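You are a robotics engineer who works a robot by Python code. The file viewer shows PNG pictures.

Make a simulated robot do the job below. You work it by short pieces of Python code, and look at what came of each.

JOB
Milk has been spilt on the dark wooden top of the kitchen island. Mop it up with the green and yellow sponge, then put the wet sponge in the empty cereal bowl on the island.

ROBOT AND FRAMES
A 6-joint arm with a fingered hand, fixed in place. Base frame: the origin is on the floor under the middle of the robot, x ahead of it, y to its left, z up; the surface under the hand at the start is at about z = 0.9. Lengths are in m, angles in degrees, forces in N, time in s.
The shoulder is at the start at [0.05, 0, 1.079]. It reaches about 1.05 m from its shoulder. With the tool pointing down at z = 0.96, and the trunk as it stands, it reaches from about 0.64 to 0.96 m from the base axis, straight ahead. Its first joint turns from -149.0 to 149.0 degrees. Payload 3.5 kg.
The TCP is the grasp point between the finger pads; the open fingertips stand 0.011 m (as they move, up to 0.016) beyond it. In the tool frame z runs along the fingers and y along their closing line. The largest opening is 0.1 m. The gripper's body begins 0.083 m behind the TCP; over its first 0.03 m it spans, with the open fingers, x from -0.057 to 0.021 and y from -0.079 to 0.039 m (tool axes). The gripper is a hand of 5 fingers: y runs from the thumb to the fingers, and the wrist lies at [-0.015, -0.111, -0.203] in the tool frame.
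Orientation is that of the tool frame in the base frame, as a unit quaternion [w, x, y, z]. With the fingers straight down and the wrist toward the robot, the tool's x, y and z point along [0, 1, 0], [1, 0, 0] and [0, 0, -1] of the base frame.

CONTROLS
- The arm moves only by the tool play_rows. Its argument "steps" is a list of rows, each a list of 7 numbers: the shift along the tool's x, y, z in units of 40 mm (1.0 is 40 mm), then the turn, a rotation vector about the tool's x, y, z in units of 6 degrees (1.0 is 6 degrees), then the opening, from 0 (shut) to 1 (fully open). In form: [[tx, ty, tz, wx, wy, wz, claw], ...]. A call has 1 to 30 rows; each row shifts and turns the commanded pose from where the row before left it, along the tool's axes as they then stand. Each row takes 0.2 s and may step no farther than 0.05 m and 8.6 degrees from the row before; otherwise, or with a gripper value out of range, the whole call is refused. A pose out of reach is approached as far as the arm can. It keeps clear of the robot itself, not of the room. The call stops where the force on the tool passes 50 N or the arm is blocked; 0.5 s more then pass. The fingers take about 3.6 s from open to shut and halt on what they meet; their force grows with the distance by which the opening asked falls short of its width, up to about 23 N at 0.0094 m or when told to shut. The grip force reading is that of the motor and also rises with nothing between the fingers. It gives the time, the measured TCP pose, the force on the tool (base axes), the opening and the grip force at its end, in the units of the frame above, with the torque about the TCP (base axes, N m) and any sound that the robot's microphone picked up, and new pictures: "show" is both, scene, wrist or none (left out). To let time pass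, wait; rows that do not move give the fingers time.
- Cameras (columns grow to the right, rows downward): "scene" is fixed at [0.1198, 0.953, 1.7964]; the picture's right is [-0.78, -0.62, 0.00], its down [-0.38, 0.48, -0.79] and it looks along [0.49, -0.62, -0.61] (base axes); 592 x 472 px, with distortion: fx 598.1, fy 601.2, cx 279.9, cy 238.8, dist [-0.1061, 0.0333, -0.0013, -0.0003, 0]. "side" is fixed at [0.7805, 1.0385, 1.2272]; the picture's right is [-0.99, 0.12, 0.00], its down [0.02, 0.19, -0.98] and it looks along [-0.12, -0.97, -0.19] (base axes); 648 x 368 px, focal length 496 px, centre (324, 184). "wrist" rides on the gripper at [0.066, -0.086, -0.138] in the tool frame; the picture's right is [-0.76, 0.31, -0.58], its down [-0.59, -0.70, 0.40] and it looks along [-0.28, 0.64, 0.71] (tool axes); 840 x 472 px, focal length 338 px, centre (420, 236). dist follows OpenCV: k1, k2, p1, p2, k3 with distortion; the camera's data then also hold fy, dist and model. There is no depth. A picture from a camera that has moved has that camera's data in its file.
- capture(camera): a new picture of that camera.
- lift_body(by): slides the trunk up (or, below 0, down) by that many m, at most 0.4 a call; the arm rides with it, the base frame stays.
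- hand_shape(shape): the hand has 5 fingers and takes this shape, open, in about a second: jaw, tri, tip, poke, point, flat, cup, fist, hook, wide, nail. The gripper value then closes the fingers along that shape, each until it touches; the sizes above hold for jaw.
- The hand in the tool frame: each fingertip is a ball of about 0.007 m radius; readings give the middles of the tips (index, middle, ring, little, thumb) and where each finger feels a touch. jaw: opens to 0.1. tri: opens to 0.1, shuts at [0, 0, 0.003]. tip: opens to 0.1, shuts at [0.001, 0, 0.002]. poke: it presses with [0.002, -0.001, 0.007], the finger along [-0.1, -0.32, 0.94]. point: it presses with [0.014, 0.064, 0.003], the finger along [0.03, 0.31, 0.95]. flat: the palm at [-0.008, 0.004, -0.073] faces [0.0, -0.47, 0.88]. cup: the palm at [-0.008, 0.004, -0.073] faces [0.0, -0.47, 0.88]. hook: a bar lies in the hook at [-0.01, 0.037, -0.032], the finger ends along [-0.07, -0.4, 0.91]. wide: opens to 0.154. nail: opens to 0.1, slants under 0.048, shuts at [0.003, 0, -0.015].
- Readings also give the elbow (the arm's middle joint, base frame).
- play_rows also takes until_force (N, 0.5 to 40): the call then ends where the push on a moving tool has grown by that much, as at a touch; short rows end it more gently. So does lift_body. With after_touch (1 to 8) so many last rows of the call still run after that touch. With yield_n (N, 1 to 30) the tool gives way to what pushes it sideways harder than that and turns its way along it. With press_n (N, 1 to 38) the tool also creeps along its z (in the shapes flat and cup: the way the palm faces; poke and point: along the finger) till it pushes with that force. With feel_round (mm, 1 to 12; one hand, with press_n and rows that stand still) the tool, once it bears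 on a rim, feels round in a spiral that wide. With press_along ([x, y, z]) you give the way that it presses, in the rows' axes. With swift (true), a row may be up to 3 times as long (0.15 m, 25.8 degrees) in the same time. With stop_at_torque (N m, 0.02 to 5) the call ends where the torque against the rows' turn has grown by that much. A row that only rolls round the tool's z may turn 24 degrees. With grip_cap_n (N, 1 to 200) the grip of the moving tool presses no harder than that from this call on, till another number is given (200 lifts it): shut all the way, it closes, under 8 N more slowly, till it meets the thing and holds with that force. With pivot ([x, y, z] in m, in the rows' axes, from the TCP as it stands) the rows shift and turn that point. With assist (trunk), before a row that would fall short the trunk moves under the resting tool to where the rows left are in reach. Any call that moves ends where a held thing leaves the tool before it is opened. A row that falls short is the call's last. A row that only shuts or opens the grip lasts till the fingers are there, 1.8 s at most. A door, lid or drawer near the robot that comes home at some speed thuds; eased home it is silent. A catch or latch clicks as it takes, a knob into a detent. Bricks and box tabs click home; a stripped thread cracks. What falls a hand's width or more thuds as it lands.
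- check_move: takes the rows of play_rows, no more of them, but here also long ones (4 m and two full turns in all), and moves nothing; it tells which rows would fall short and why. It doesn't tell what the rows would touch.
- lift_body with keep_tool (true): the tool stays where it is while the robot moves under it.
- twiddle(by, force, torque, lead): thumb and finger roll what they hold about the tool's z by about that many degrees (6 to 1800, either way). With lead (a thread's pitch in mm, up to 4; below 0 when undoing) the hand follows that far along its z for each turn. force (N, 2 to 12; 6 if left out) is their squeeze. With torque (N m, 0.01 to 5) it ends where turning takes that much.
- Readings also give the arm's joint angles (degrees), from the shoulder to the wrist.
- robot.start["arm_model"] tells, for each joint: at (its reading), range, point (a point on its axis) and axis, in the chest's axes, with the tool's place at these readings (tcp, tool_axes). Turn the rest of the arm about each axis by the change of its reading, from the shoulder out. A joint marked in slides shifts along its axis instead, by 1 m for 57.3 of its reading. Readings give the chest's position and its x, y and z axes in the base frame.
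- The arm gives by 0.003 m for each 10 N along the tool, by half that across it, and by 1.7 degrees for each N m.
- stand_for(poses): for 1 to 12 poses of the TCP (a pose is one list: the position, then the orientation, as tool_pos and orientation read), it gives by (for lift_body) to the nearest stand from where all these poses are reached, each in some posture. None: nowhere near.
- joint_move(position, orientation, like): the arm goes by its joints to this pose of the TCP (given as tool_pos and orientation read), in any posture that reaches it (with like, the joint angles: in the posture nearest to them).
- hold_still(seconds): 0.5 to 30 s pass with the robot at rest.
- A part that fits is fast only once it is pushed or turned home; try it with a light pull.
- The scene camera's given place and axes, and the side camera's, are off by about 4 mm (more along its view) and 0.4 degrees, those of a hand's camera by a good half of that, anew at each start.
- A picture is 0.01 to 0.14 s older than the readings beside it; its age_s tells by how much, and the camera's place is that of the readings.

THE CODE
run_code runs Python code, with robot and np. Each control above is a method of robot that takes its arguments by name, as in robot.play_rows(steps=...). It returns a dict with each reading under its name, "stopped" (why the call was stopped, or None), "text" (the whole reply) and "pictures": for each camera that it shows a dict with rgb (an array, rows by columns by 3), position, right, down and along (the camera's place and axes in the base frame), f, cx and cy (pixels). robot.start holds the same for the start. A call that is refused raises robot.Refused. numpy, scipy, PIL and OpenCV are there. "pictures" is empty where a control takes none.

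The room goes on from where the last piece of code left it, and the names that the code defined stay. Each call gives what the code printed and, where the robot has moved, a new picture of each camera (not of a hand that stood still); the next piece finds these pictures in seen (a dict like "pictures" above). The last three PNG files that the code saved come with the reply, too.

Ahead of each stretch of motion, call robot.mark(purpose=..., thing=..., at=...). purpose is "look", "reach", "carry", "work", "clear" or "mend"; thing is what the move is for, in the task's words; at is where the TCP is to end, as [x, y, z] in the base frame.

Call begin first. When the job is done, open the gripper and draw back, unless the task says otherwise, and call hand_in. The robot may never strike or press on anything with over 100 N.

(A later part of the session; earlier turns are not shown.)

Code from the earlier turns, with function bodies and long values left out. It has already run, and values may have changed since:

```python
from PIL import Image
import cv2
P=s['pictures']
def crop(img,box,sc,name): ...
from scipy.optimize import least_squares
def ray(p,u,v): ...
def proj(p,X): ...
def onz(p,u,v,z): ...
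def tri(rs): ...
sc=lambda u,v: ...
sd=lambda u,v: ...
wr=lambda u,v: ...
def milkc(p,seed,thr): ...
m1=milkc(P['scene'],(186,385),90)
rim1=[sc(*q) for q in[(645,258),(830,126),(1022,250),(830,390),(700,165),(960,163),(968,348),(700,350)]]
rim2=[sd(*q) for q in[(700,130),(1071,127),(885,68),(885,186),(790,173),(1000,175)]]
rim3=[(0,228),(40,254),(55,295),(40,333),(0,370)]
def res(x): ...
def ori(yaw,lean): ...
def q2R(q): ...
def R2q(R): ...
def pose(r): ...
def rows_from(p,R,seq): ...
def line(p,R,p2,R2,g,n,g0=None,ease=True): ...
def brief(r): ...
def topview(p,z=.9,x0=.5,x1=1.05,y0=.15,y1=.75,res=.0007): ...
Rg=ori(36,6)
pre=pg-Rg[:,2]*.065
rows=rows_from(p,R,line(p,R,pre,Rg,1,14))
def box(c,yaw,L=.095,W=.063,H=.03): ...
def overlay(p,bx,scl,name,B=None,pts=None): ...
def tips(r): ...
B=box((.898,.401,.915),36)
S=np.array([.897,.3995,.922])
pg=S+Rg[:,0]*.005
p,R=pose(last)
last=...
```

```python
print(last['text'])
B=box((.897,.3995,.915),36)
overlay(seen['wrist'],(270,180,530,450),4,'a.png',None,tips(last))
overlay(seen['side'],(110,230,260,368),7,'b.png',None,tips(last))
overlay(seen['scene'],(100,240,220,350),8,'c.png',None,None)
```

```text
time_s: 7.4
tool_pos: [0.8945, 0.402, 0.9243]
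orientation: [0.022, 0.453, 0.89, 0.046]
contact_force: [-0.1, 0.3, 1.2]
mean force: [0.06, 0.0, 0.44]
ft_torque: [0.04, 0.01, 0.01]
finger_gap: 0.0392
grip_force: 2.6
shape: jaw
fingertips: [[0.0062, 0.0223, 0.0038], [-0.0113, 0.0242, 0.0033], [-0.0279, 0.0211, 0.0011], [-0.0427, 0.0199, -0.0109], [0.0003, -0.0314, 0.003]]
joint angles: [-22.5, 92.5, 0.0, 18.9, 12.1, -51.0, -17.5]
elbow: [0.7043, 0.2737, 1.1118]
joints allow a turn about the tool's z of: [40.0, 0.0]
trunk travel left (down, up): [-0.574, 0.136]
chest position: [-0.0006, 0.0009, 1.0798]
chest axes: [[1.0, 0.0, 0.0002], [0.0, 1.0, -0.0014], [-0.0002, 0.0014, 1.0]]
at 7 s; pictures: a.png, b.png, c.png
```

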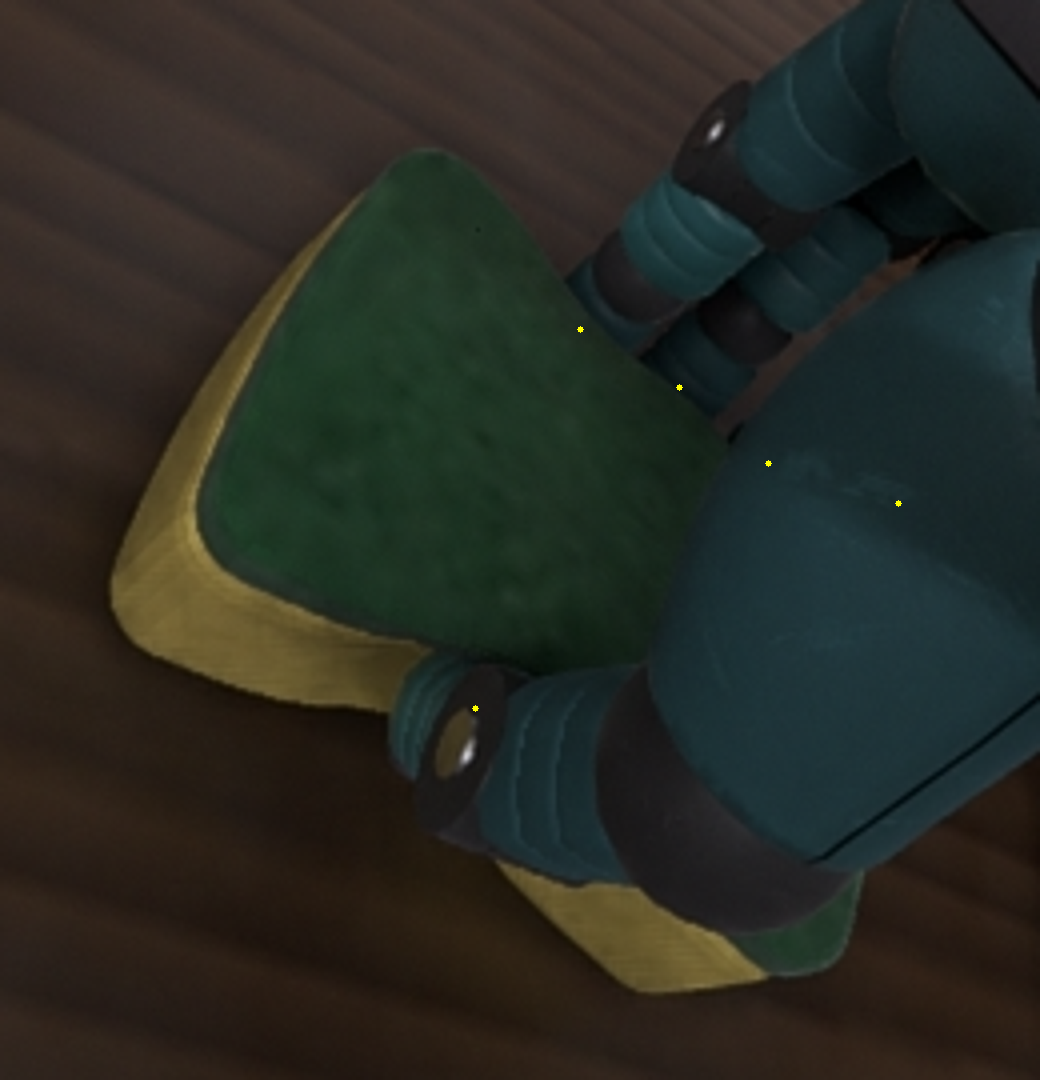

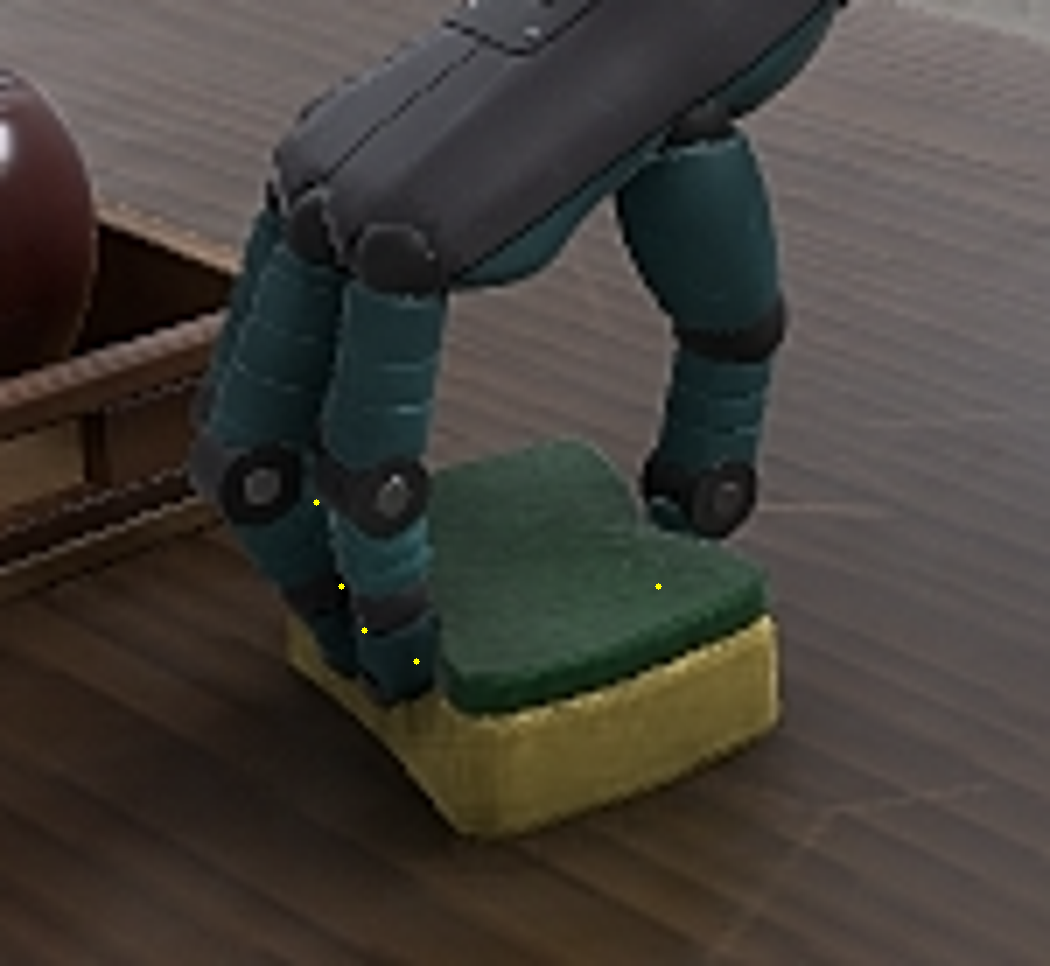

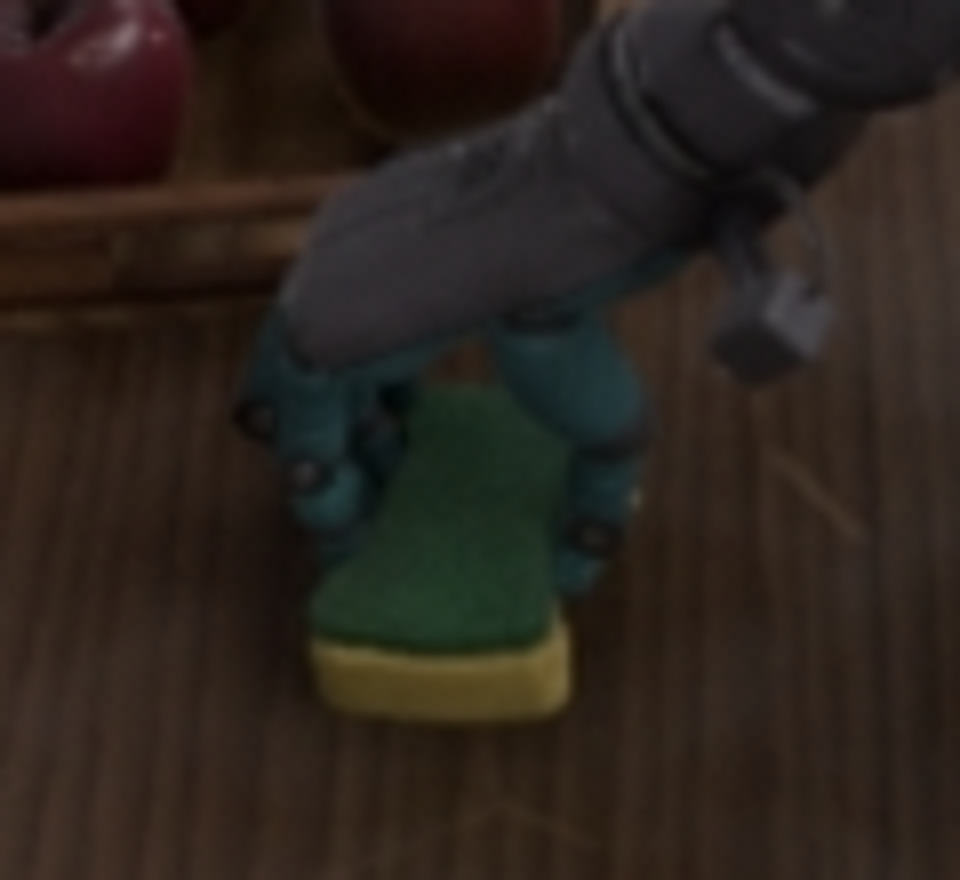

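```python
a=np.radians(36); U=np.array([np.cos(a),np.sin(a),0]); V=np.array([-np.sin(a),np.cos(a),0]); Z=np.array([0,0,1.])
M=np.array([onz(P['scene'],q[0]-.3,q[1]-2.8,.9) for q in m1])
mu,mv=M@U,M@V; print(mu.min(),mu.max(),mv.min(),mv.max(), cv2.contourArea((M[:,:2]*100).astype(np.float32)))
uc,vc=(mu.min()+mu.max())/2,(mv.min()+mv.max())/2
def uvz(u,v,z): return U*(uc+u)+V*(vc+v+.005)+Z*z
from scipy.interpolate import CubicSpline
def bez(ctrl,n,ease=True):
    out=[]
    for i in range(1,n+1):
        t=i/n
        if ease: t=.5*t+.5*(3*t*t-2*t**3)
        c=[np.array(x,float) for x in ctrl]
        while len(c)>1: c=[a*(1-t)+b*t for a,b in zip(c,c[1:])]
        out.append(c[0])
    return out
p,R=pose(last); G=.45
st=uvz(.06,0,.942); print(st)
pts=bez([p,p+Z*.06-U*.01,st+Z*.035,st],11)
rows=rows_from(p,R,[(q,Rg,G) for q in pts])
print(robot.check_move(steps=rows)['text'])
robot.mark(purpose='carry',thing='green and yellow sponge',at=uvz(.06,0,.921).tolist())
last=robot.play_rows(steps=rows); brief(last)
```

```text
0.8193183039956957 0.9125416033723359 -0.053697646978453674 0.025815682231127797 53.718937392302905
[0.7543 0.537  0.942 ]
every row is in reach
fingertips at the last pose, as now bent (base frame): [[0.77, 0.556, 0.94], [0.78, 0.542, 0.939], [0.787, 0.526, 0.942], [0.794, 0.513, 0.954], [0.726, 0.518, 0.934]]
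{'stopped': None, 'time_s': 10.1, 'tool_pos': [0.753, 0.5379, 0.9416], 'orientation': [0.022, 0.453, 0.89, 0.046], 'contact_force': [0.6, -0.7, -1.1], 'ft_torque': [0.0, -0.04, 0.03], 'finger_gap': 0.0366, 'grip_force': 0.6, 'fingertips': [[0.0066, 0.0244, 0.0035], [-0.011, 0.0229, 0.0043], [-0.028, 0.0195, 0.001], [-0.0433, 0.0186, -0.0112], [0.0013, -0.0349, 0.004]], 'joint angles': [-36.3, 94.0, 0.0, 15.7, 0.0, -51.1, 0.4], "joints allow a turn about the tool's z of": [60.0, -50.0], 'trunk travel left (down, up)': [-0.574, 0.136], 'chest position': [-0.0008, 0.0013, 1.0798]}
at 10 s; pictures: scene, wrist, side
```

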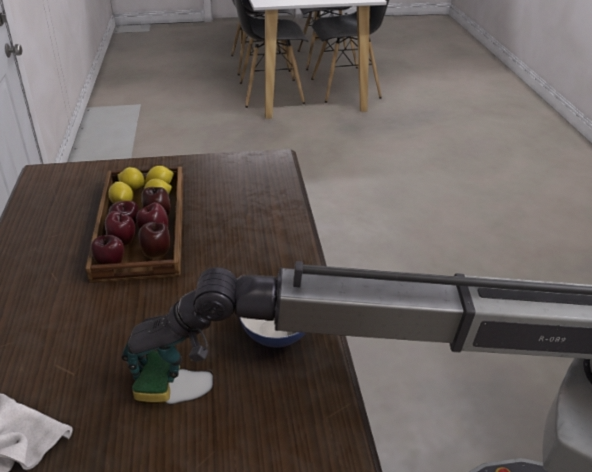

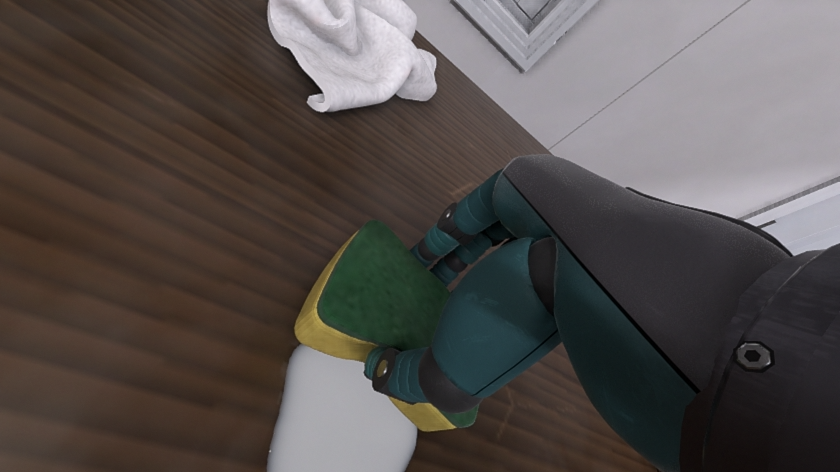

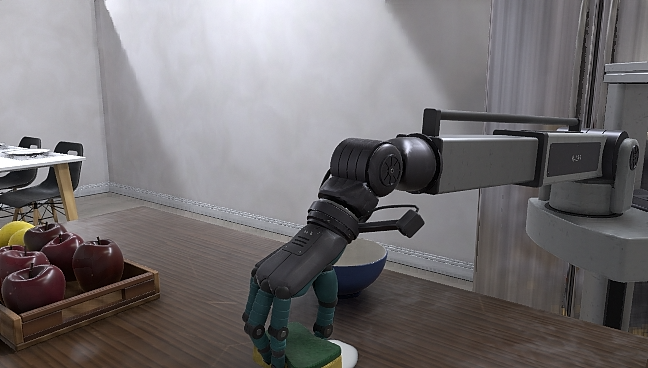

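```python
P2={k:dict(v) for k,v in seen.items()}
def tv(p,z=.9,hu=.14,hv=.11,res=.0004,off=(0,0)):
    us=np.arange(hu,-hu,-res); vs=np.arange(hv,-hv,-res)
    Vv,Uu=np.meshgrid(vs,us); X=np.outer(Uu.ravel()+uc,U)+np.outer(Vv.ravel()+vc,V)+Z*z
    uv=(proj(p,X)+off).reshape(*Vv.shape,2).astype(np.float32)
    im=cv2.remap(p['rgb'],uv[...,0],uv[...,1],cv2.INTER_CUBIC)
    for u in np.arange(-.1,.11,.05):
        for v in np.arange(-.1,.11,.05):
            cv2.circle(im,(int((hv-v)/res),int((hu-u)/res)),2,(255,0,0),-1)
    for u,v in zip(mu-uc,mv-vc): cv2.circle(im,(int((hv-v)/res),int((hu-u)/res)),0,(0,255,255),-1)
    return im
def both(pics,name='a.png'): Image.fromarray(np.hstack([tv(pics['scene'],off=(.3,2.8)),tv(pics['wrist'])])).save(name)
both(seen)
p,R=pose(last); G=.38
robot.mark(purpose='work',thing='spilt milk',at=uvz(.06,0,.920).tolist())
rows=rows_from(p,R,line(p,R,uvz(.06,0,.920),Rg,G,5,g0=.42))+[[0,0,0,0,0,0,G]]*3
last=robot.play_rows(steps=rows,until_force=6); brief(last); print(tips(last))
```

```text
{'stopped': None, 'time_s': 12.2, 'tool_pos': [0.755, 0.5367, 0.9205], 'orientation': [0.025, 0.452, 0.89, 0.051], 'contact_force': [1.7, 0.8, 3.0], 'mean force': [0.76, 0.62, 3.53], 'ft_torque': [-0.03, 0.0, 0.0], 'finger_gap': 0.0346, 'grip_force': 1.4, 'fingertips': [[0.0059, 0.0256, 0.0039], [-0.0118, 0.0241, 0.0037], [-0.0282, 0.021, 0.0016], [-0.0421, 0.02, -0.0125], [0.0017, -0.0311, 0.003]], 'joint angles': [-36.2, 92.4, 0.0, 15.6, 0.0, -48.9, 0.2], "joints allow a turn about the tool's z of": [60.0, -50.0], 'trunk travel left (down, up)': [-0.574, 0.136], 'chest position': [-0.001, 0.0011, 1.0798]}
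[[0.7724 0.5567 0.9195]
 [0.7816 0.5415 0.9195]
 [0.7886 0.5263 0.9212]
 [0.7948 0.5136 0.9351]
 [0.7293 0.5201 0.914 ]]
at 12 s; pictures: scene, wrist, side, a.png
```

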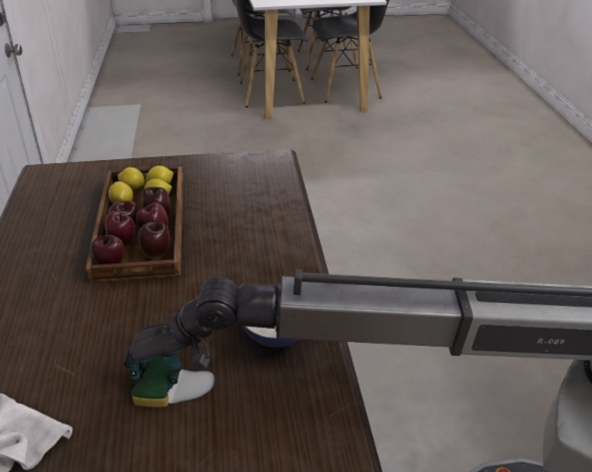

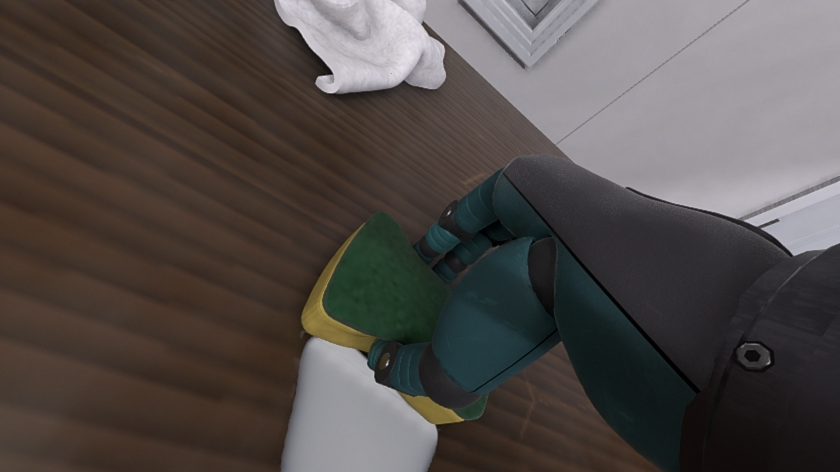

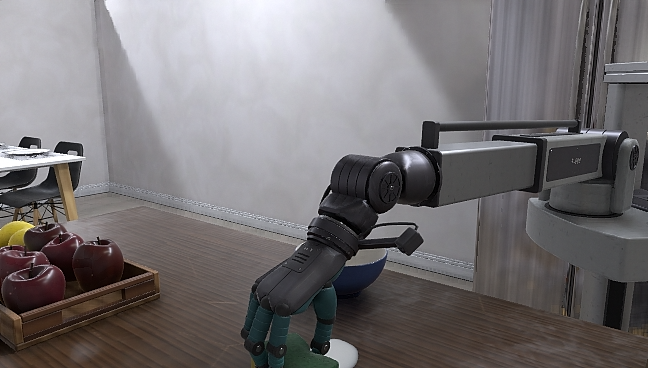

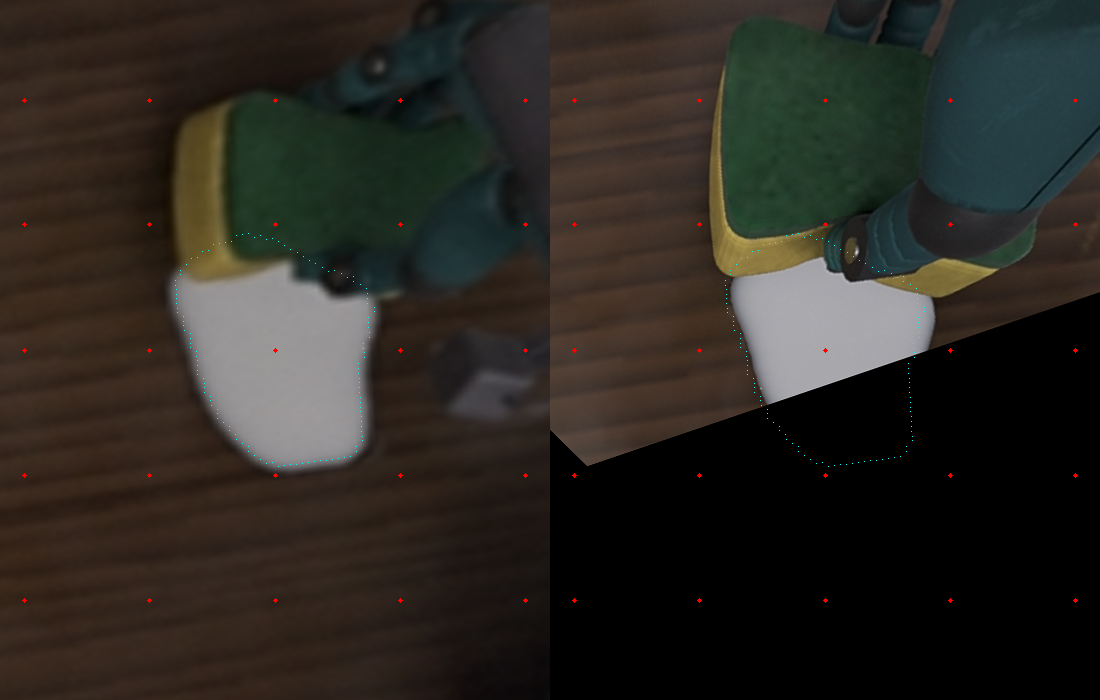

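```python
def slide(d,n,g=None,**kw):
    global last
    p,R=pose(last); t=R.T@np.array(d)/n/.04
    last=robot.play_rows(steps=[[*map(float,t),0,0,0,G if g is None else g]]*n,**kw)
    p,_=pose(last)
    print(last['stopped'],'uvz',np.array([p@U-uc,p@V-vc-.005,p[2]]),last['contact_force'],last['finger_gap'],last['grip_force'],last['time_s'])
robot.mark(purpose='work',thing='spilt milk',at=uvz(0,0,.920).tolist())
slide(-U*.06,20)
both(robot.capture(camera='scene')['pictures']|robot.capture(camera='wrist')['pictures'])
```

```text
None uvz [-0.0011 -0.0034  0.9206] [2.0, 1.2, 3.7] 0.0357 0.3 16.6
at 17 s; pictures: scene, wrist, side, a.png
```

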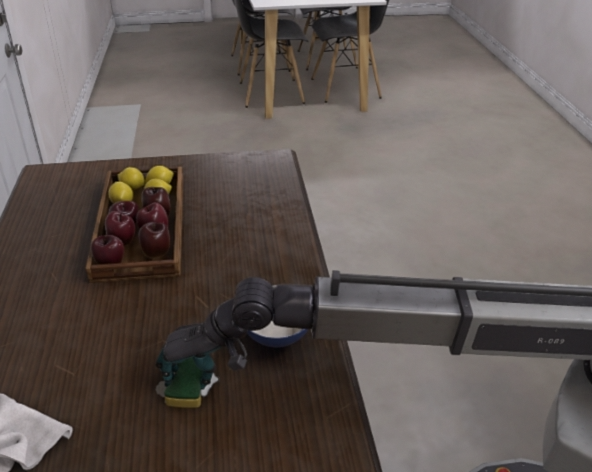

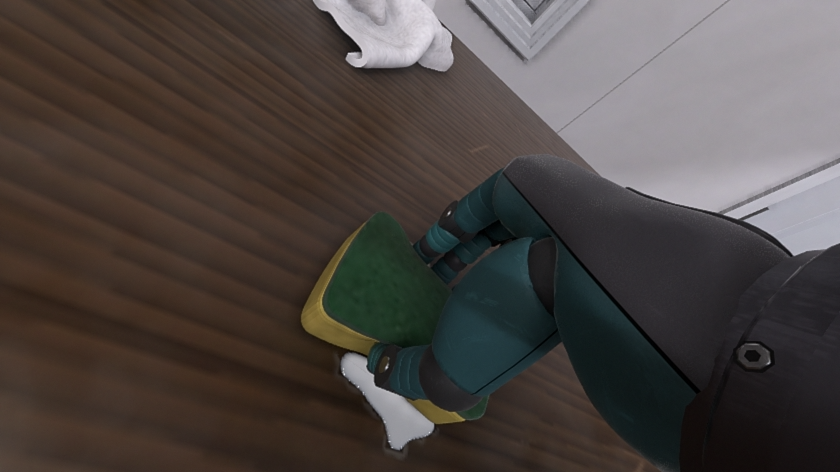

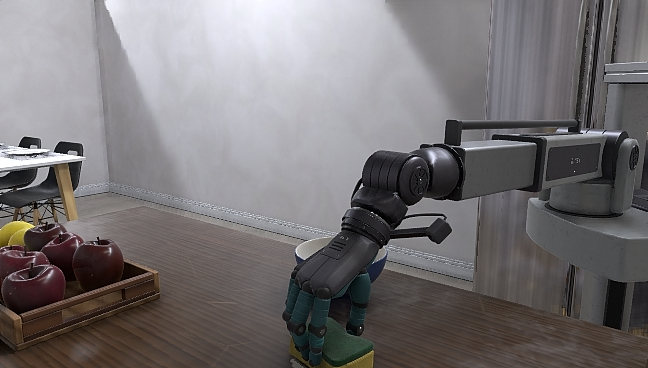

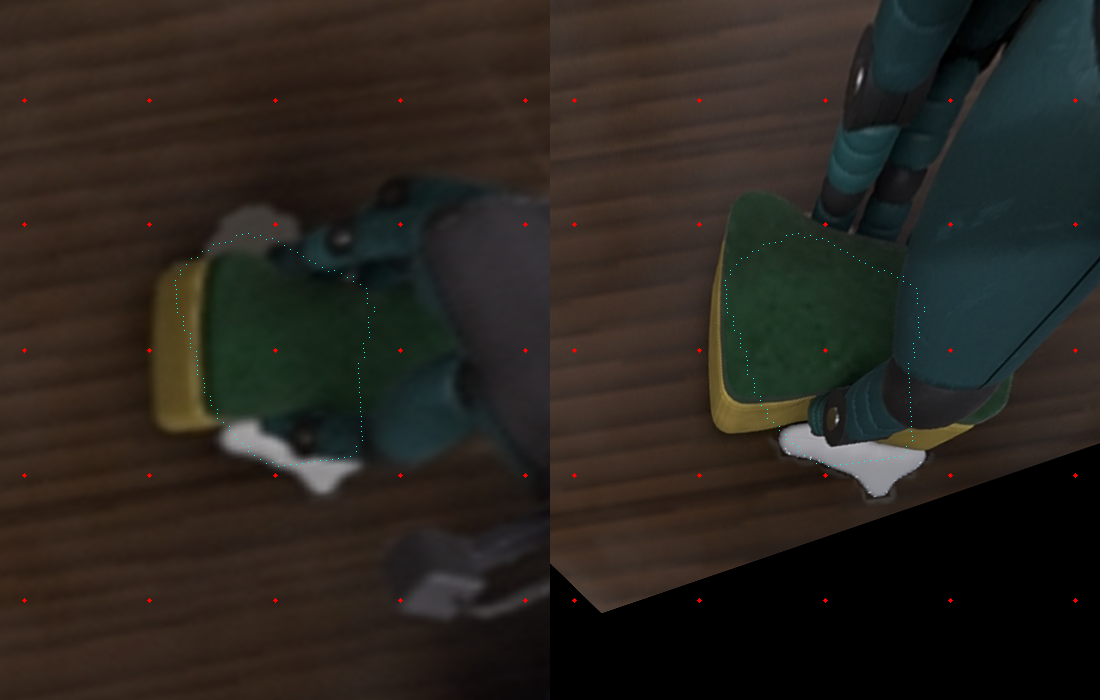

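```python
robot.mark(purpose='work',thing='spilt milk',at=uvz(-.06,-.008,.920).tolist())
slide(-U*.06-V*.005,20)
def look(): 
    global pics
    pics=robot.capture(camera='scene')['pictures']|robot.capture(camera='wrist')['pictures']; both(pics)
look()
```

```text
None uvz [-0.0606 -0.005   0.9194] [2.8, 2.6, 4.6] 0.0358 0.2 20.9
at 21 s; pictures: scene, wrist, side, a.png
```

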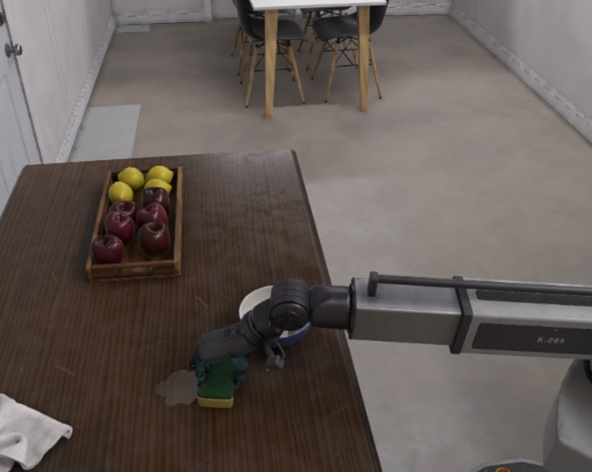

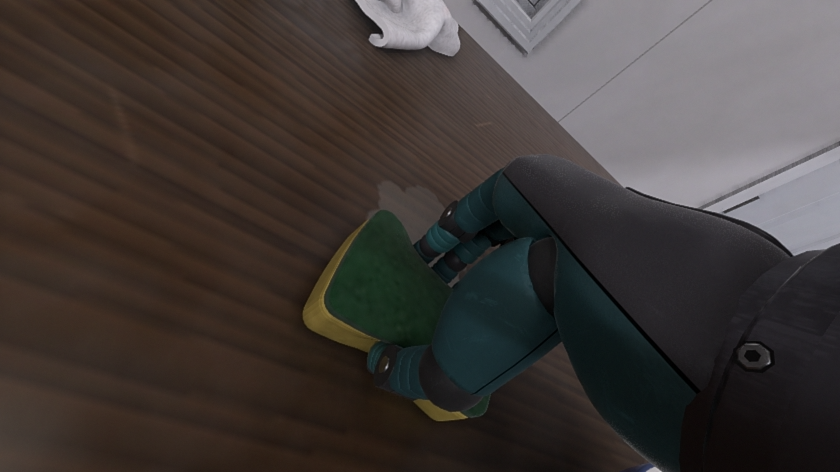

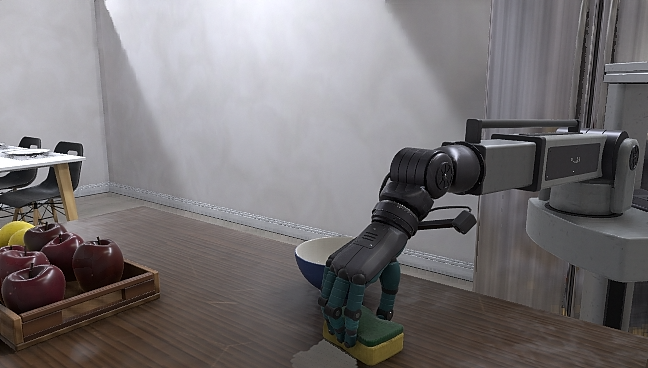

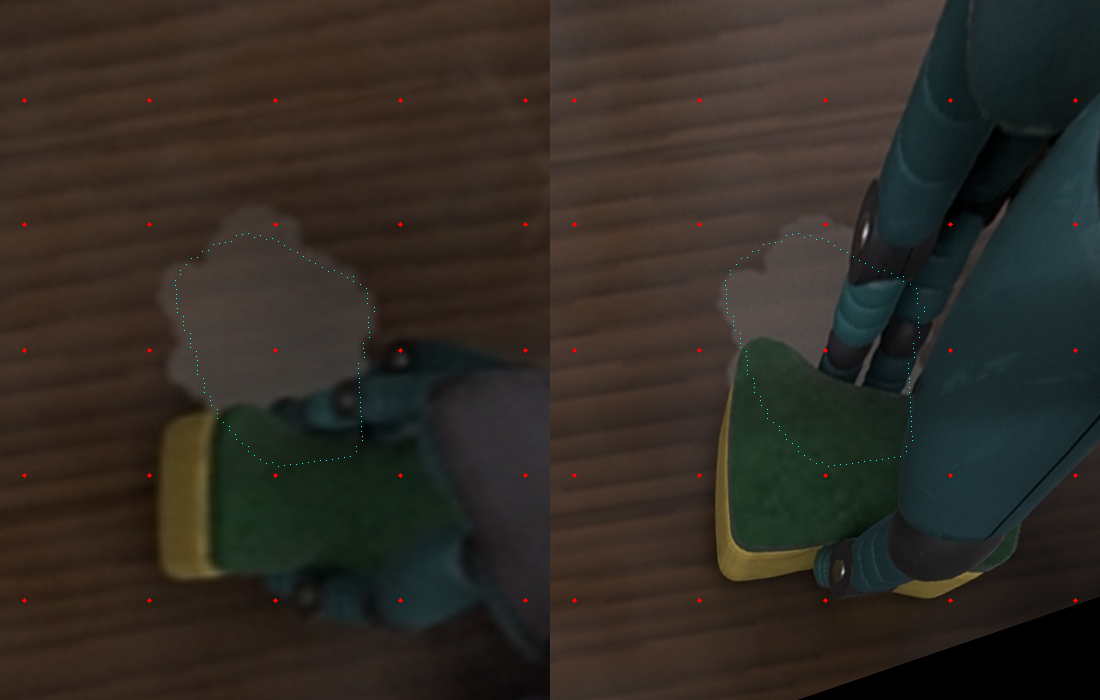

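```python
def path(ctrl,n,**kw):
    # relative waypoints (du,dv,dz) from here
    global last
    p,R=pose(last)
    pts=bez([p]+[p+U*c[0]+V*c[1]+Z*c[2] for c in ctrl],n)
    last=robot.play_rows(steps=rows_from(p,R,[(q,R,G) for q in pts]),**kw)
    p,_=pose(last)
    print(last['stopped'],'uvz',np.array([p@U-uc,p@V-vc-.005,p[2]]),last['contact_force'],last['finger_gap'],last['grip_force'],last['time_s'])
F1=pics
robot.mark(purpose='work',thing='spilt milk',at=uvz(.085,.008,.920).tolist())
path([(.02,.014,0),(.08,.014,0),(.145,.013,0)],30)
look()
```

```text
None uvz [0.0821 0.007  0.9189] [-2.2, -0.7, 4.6] 0.0363 1.0 27.3
at 27 s; pictures: scene, wrist, side, a.png
```

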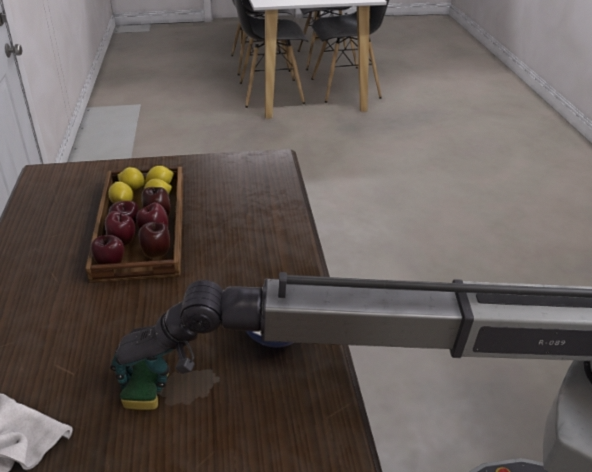

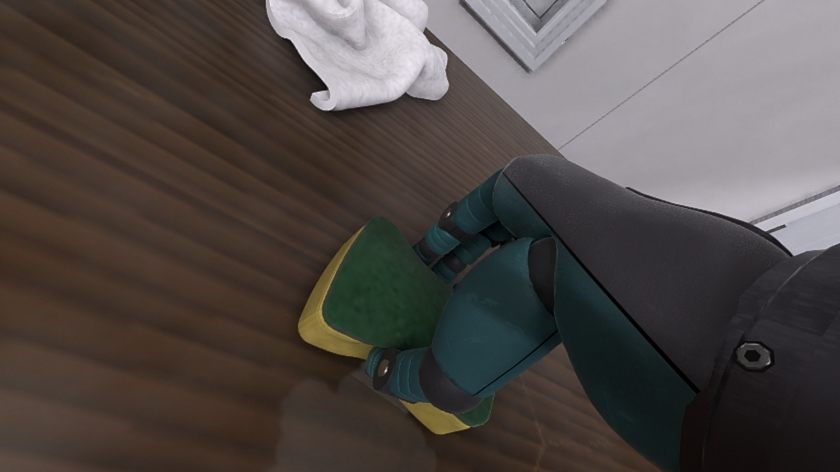

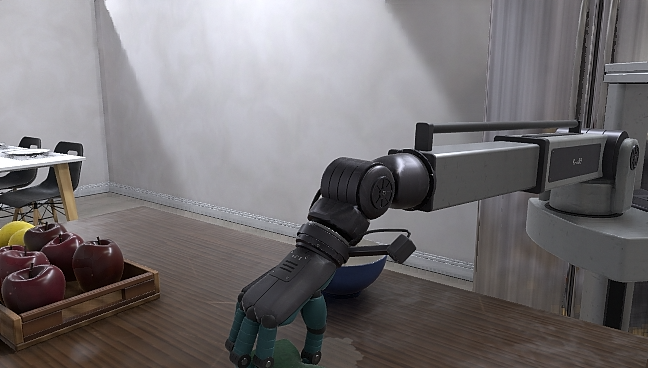

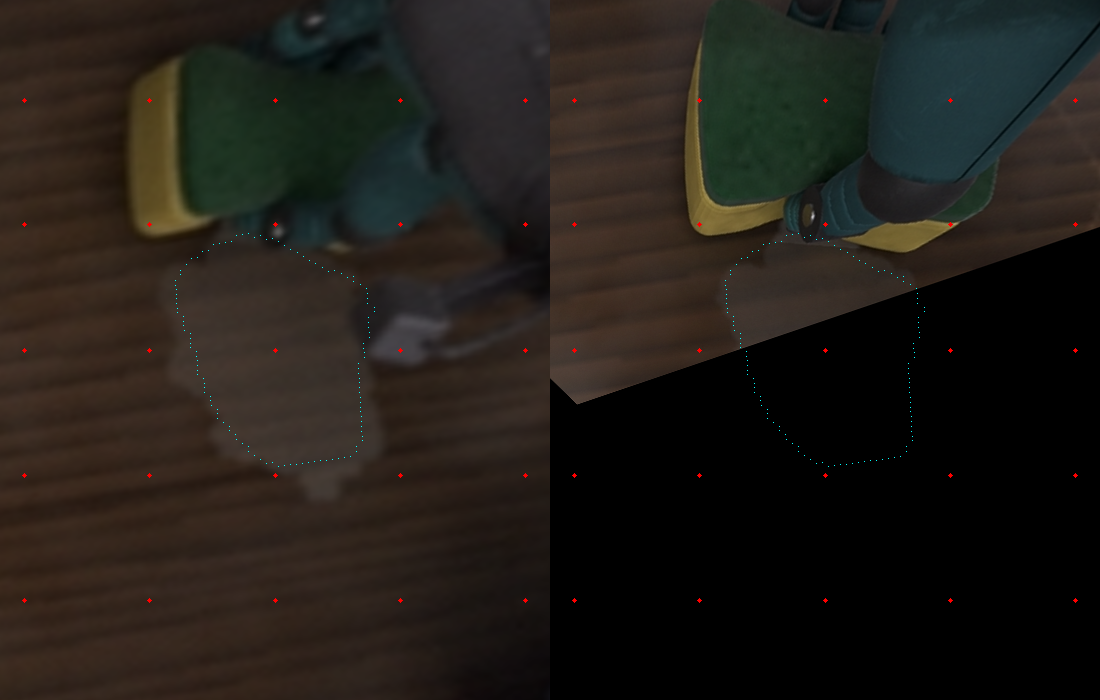

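```python
F2=pics
robot.mark(purpose='work',thing='spilt milk',at=uvz(-.085,-.006,.919).tolist())
path([(-.02,-.014,0),(-.08,-.014,0),(-.167,-.013,0)],22)
look(); F3=pics
def level(pc):
    im=tv(pc['scene'],off=(.3,2.8)).astype(float)
    f=lambda u0,u1,v0,v1: im[int((.14-u1)/.0004):int((.14-u0)/.0004),int((.11-v1)/.0004):int((.11-v0)/.0004)].mean((0,1))
    return f(-.01,.025,-.015,.025),f(-.01,.025,.06,.09)
for q in(P,F1,F2,F3): print(level(q))
```

```text
None uvz [-0.081  -0.005   0.9188] [3.3, 1.8, 5.0] 0.0357 0.5 32.1
(array([152.9892, 149.8743, 150.5553]), array([66.1202, 48.0741, 36.8629]))
(array([66.827 , 58.5615, 53.4702]), array([57.9233, 42.0777, 32.0891]))
(array([59.6168, 48.6605, 41.4487]), array([56.3664, 40.4765, 29.9961]))
(array([52.5347, 40.9547, 34.0306]), array([60.3936, 43.9285, 33.5777]))
at 32 s; pictures: scene, wrist, side, a.png
```

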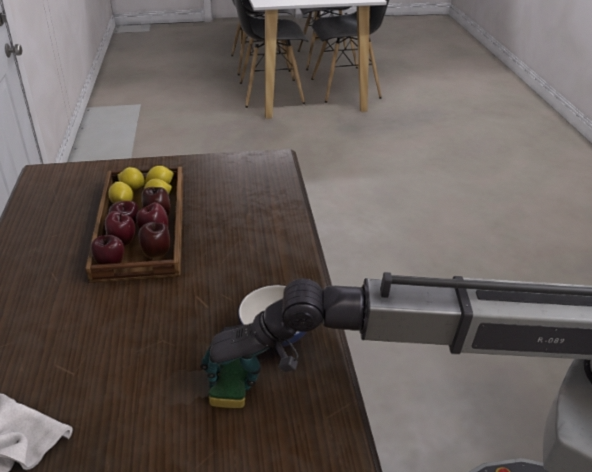

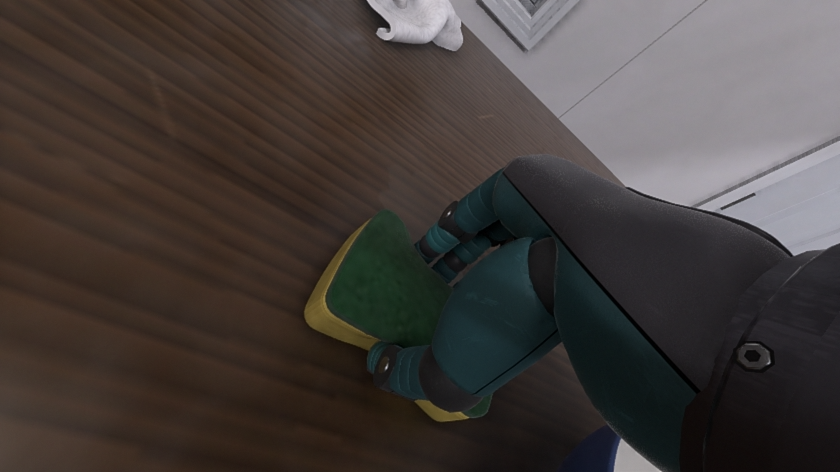

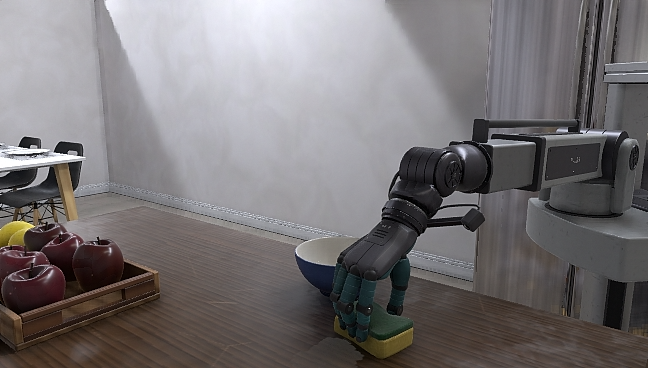

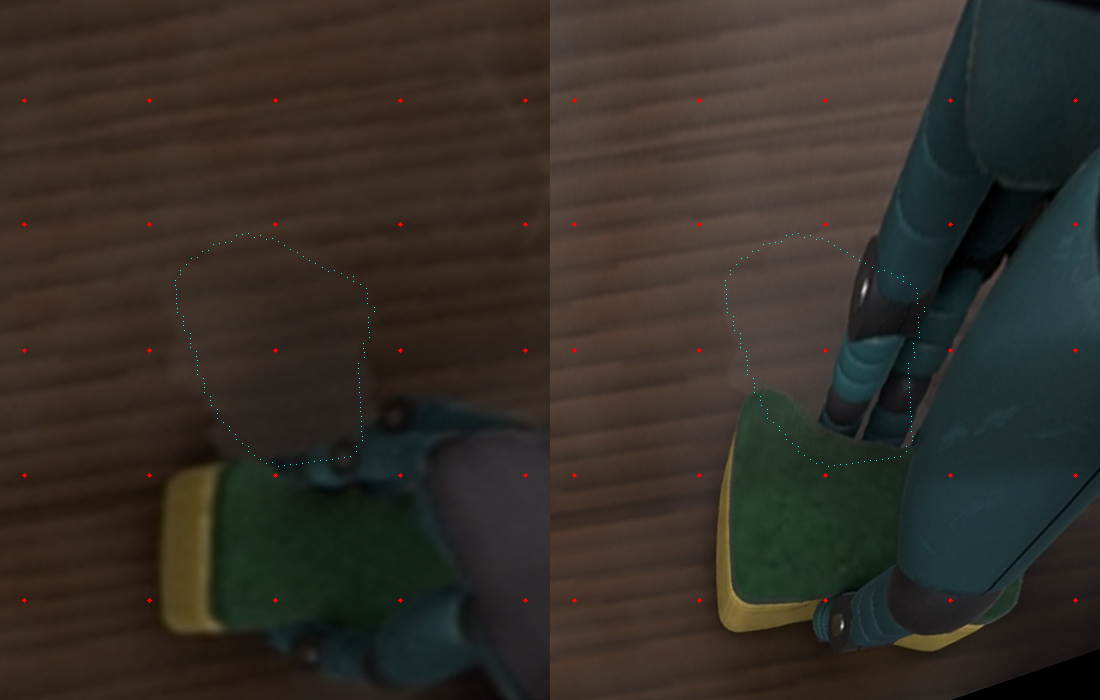

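```python
def loop(du,v0,amp,n,**kw):
    global last
    p,R=pose(last); pts=[]
    for i in range(1,n+1):
        t=2*np.pi*i/n
        pts.append(p+U*du*(1-np.cos(t))/2+V*(v0*min(1,i/3)+amp*np.tanh(3*np.sin(t))))
    last=robot.play_rows(steps=rows_from(p,R,[(q,R,G) for q in pts]),**kw)
    p,_=pose(last)
    print(last['stopped'],'uvz',np.array([p@U-uc,p@V-vc-.005,p[2]]),last['contact_force'],last['finger_gap'],last['grip_force'],last['time_s'])
robot.mark(purpose='work',thing='spilt milk',at=uvz(-.081,0,.919).tolist())
loop(.162,.005,.007,30)
look(); F4=pics; print(level(F4))
crop(robot.capture(camera='side')['pictures']['side']['rgb'],(240,290,440,368),5,'b.png')
```

```text
None uvz [-0.0821 -0.0017  0.9197] [3.1, 0.8, 5.0] 0.0357 0.0 38.4
(array([48.0618, 35.4158, 28.1085]), array([59.6138, 43.3665, 33.2006]))
at 38 s; pictures: scene, wrist, side, a.png, b.png
```

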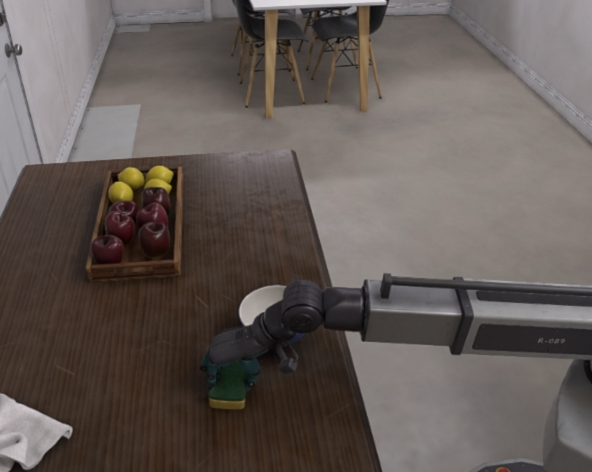

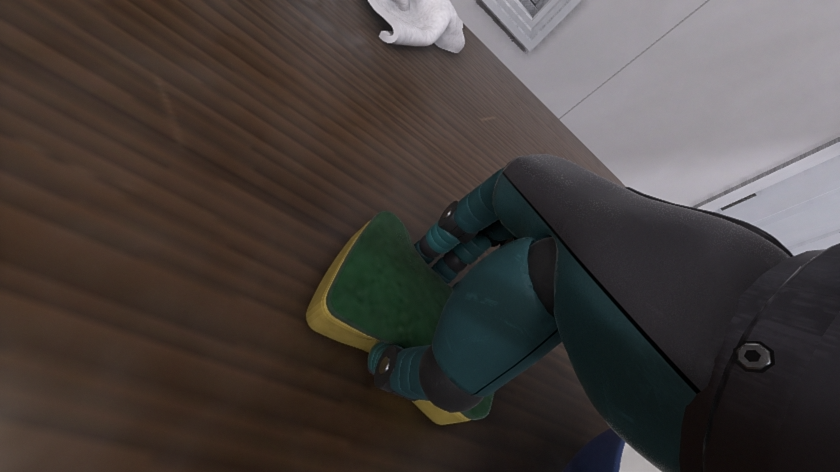

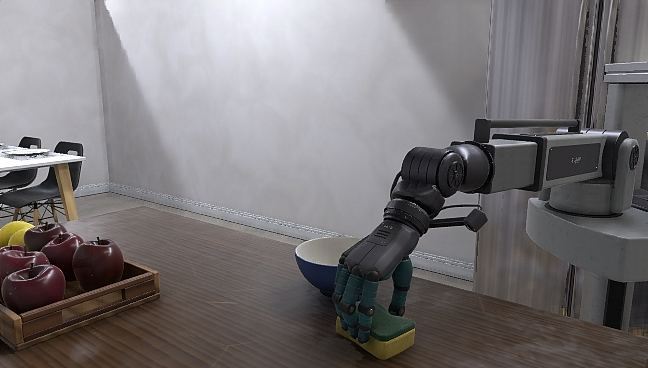

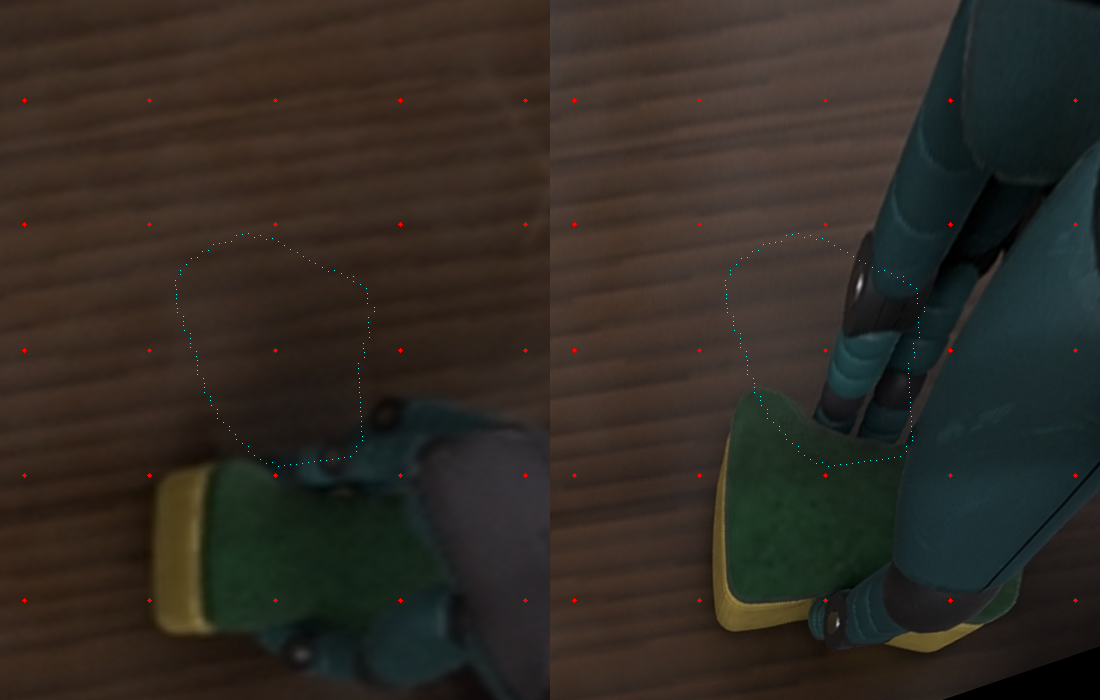

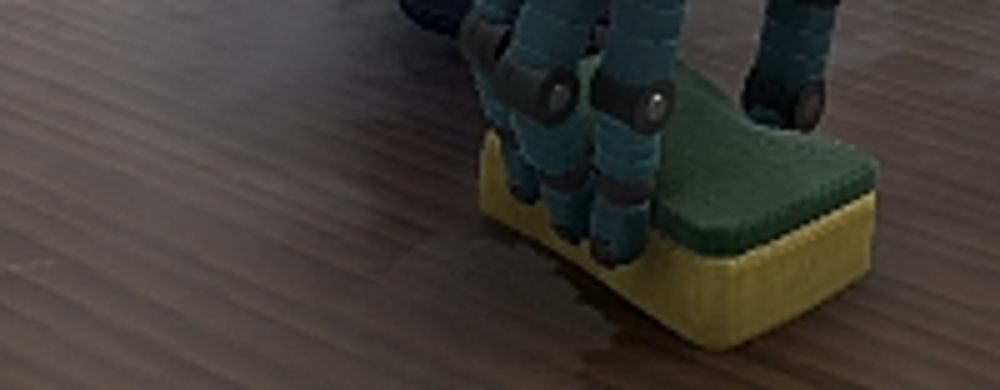

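```python
def avg(cam,n=6):
    ps=[robot.capture(camera=cam)['pictures'][cam] for _ in range(n)]
    q=dict(ps[0]); q['rgb']=np.mean([x['rgb'].astype(np.float32) for x in ps],0); return q
def chroma(q,off=(.3,2.8)):
    q=dict(q); q['rgb']=q['rgb'].astype(np.float32)
    im=cv2.GaussianBlur(tv(q,off=off),(0,0),3); r=im[...,2]/(im[...,0]+1e-3)
    return np.clip((r-.48)/.25*255,0,255).astype(np.uint8)
Image.fromarray(np.hstack([chroma(F3['scene']),chroma(avg('scene'))])).save('a.png')
# bowl refit with the camera offsets found on the sponge
offs={'scene':(.3,2.8),'side':(-1.6,-1.0),'wrist':(0,0)}
def res(x):
    r=[]
    for n,pts in(('scene',rim1),('side',rim2),('wrist',rim3)):
        t=np.linspace(0,2*np.pi,1500); c=proj(P[n],np.stack([x[0]+x[3]*np.cos(t),x[1]+x[3]*np.sin(t),x[2]+0*t],1))+offs[n]
        for q in pts: r.append(cv2.pointPolygonTest(c.astype(np.float32),(float(q[0]),float(q[1])),True))
    return r
f=least_squares(res,[.66,.286,.966,.075],diff_step=1e-3);print(f.x,np.array(f.fun)); bowl=f.x
# outer profile from the side view
for q in[(700,135),(712,180),(735,225),(765,255),(800,278),(806,295)]:
    o,d=ray(P['side'],*(np.array(sd(*q))-offs['side'])); t=(bowl[:2]-o[:2])@d[:2]/(d[:2]@d[:2]); x=o+d*t; print(np.linalg.norm(x[:2]-bowl[:2]).round(4),x[2].round(4))
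brief(last)
```

```text
[0.6608 0.2853 0.9672 0.0748] [-0.3084  0.2761  0.2539 -0.2431  0.0187  0.955   0.2988 -0.1179  0.9646
 -0.65    0.8271  0.1861  1.1847 -0.1859 -0.1065 -0.0168 -0.4636 -0.4284
  0.3934]
0.0728 0.9623
0.0682 0.943
0.0591 0.9233
0.047 0.9099
0.0327 0.8995
0.0303 0.892
{'stopped': None, 'time_s': 38.4, 'tool_pos': [0.6404, 0.4521, 0.9197], 'orientation': [0.027, 0.453, 0.89, 0.05], 'contact_force': [3.1, 0.8, 5.0], 'ft_torque': [-0.02, -0.03, 0.01], 'finger_gap': 0.0357, 'grip_force': 0.0, 'fingertips': [[0.0047, 0.0266, 0.0043], [-0.0104, 0.024, 0.0042], [-0.0278, 0.0237, 0.001], [-0.0421, 0.02, -0.0125], [0.0006, -0.0321, 0.003]], 'joint angles': [-36.2, 92.7, 0.0, 7.5, -0.2, -49.2, 0.2], "joints allow a turn about the tool's z of": [130.0, -130.0], 'trunk travel left (down, up)': [-0.574, 0.136], 'chest position': [-0.0015, 0.0013, 1.0779]}
at 38 s; pictures: a.png
```

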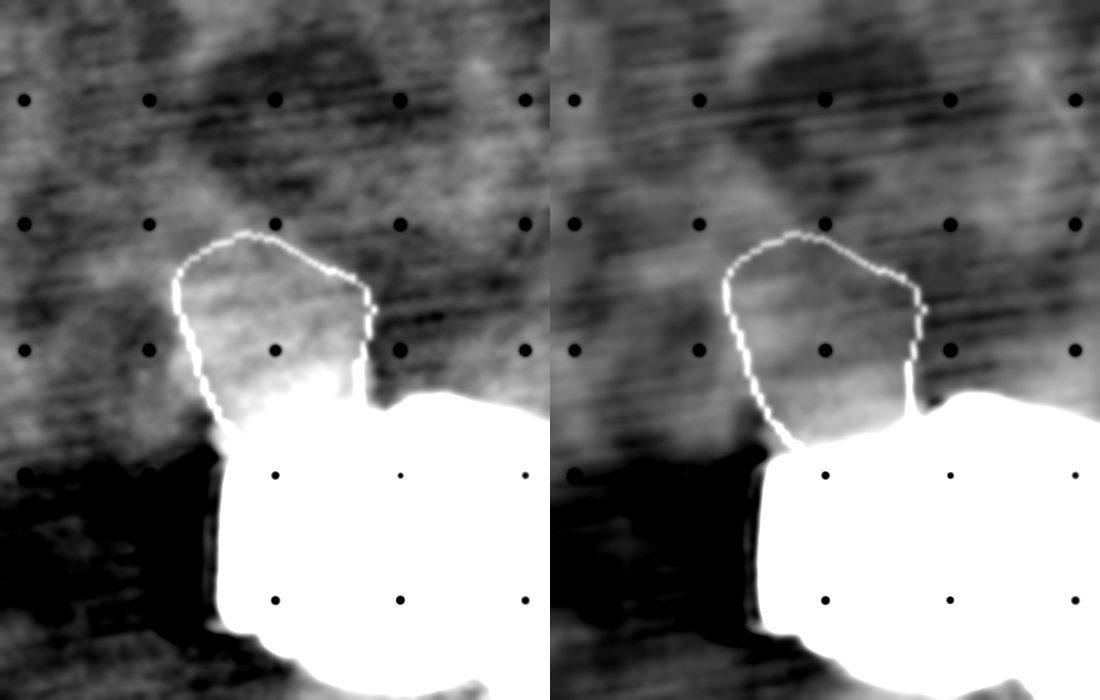

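```python
robot.mark(purpose='work',thing='spilt milk',at=uvz(.05,-.003,.919).tolist())
path([(.03,-.003,-.0005),(.07,-.003,-.0005),(.13,-.001,0)],18)
look()
crop(robot.capture(camera='side')['pictures']['side']['rgb'],(240,290,440,368),5,'b.png')
Image.fromarray(chroma(avg('scene'))).save('c.png')
```

```text
None uvz [ 0.046  -0.001   0.9191] [-2.0, -1.1, 4.2] 0.0366 0.1 42.3
at 42 s; pictures: scene, wrist, side, a.png, b.png, c.png
```

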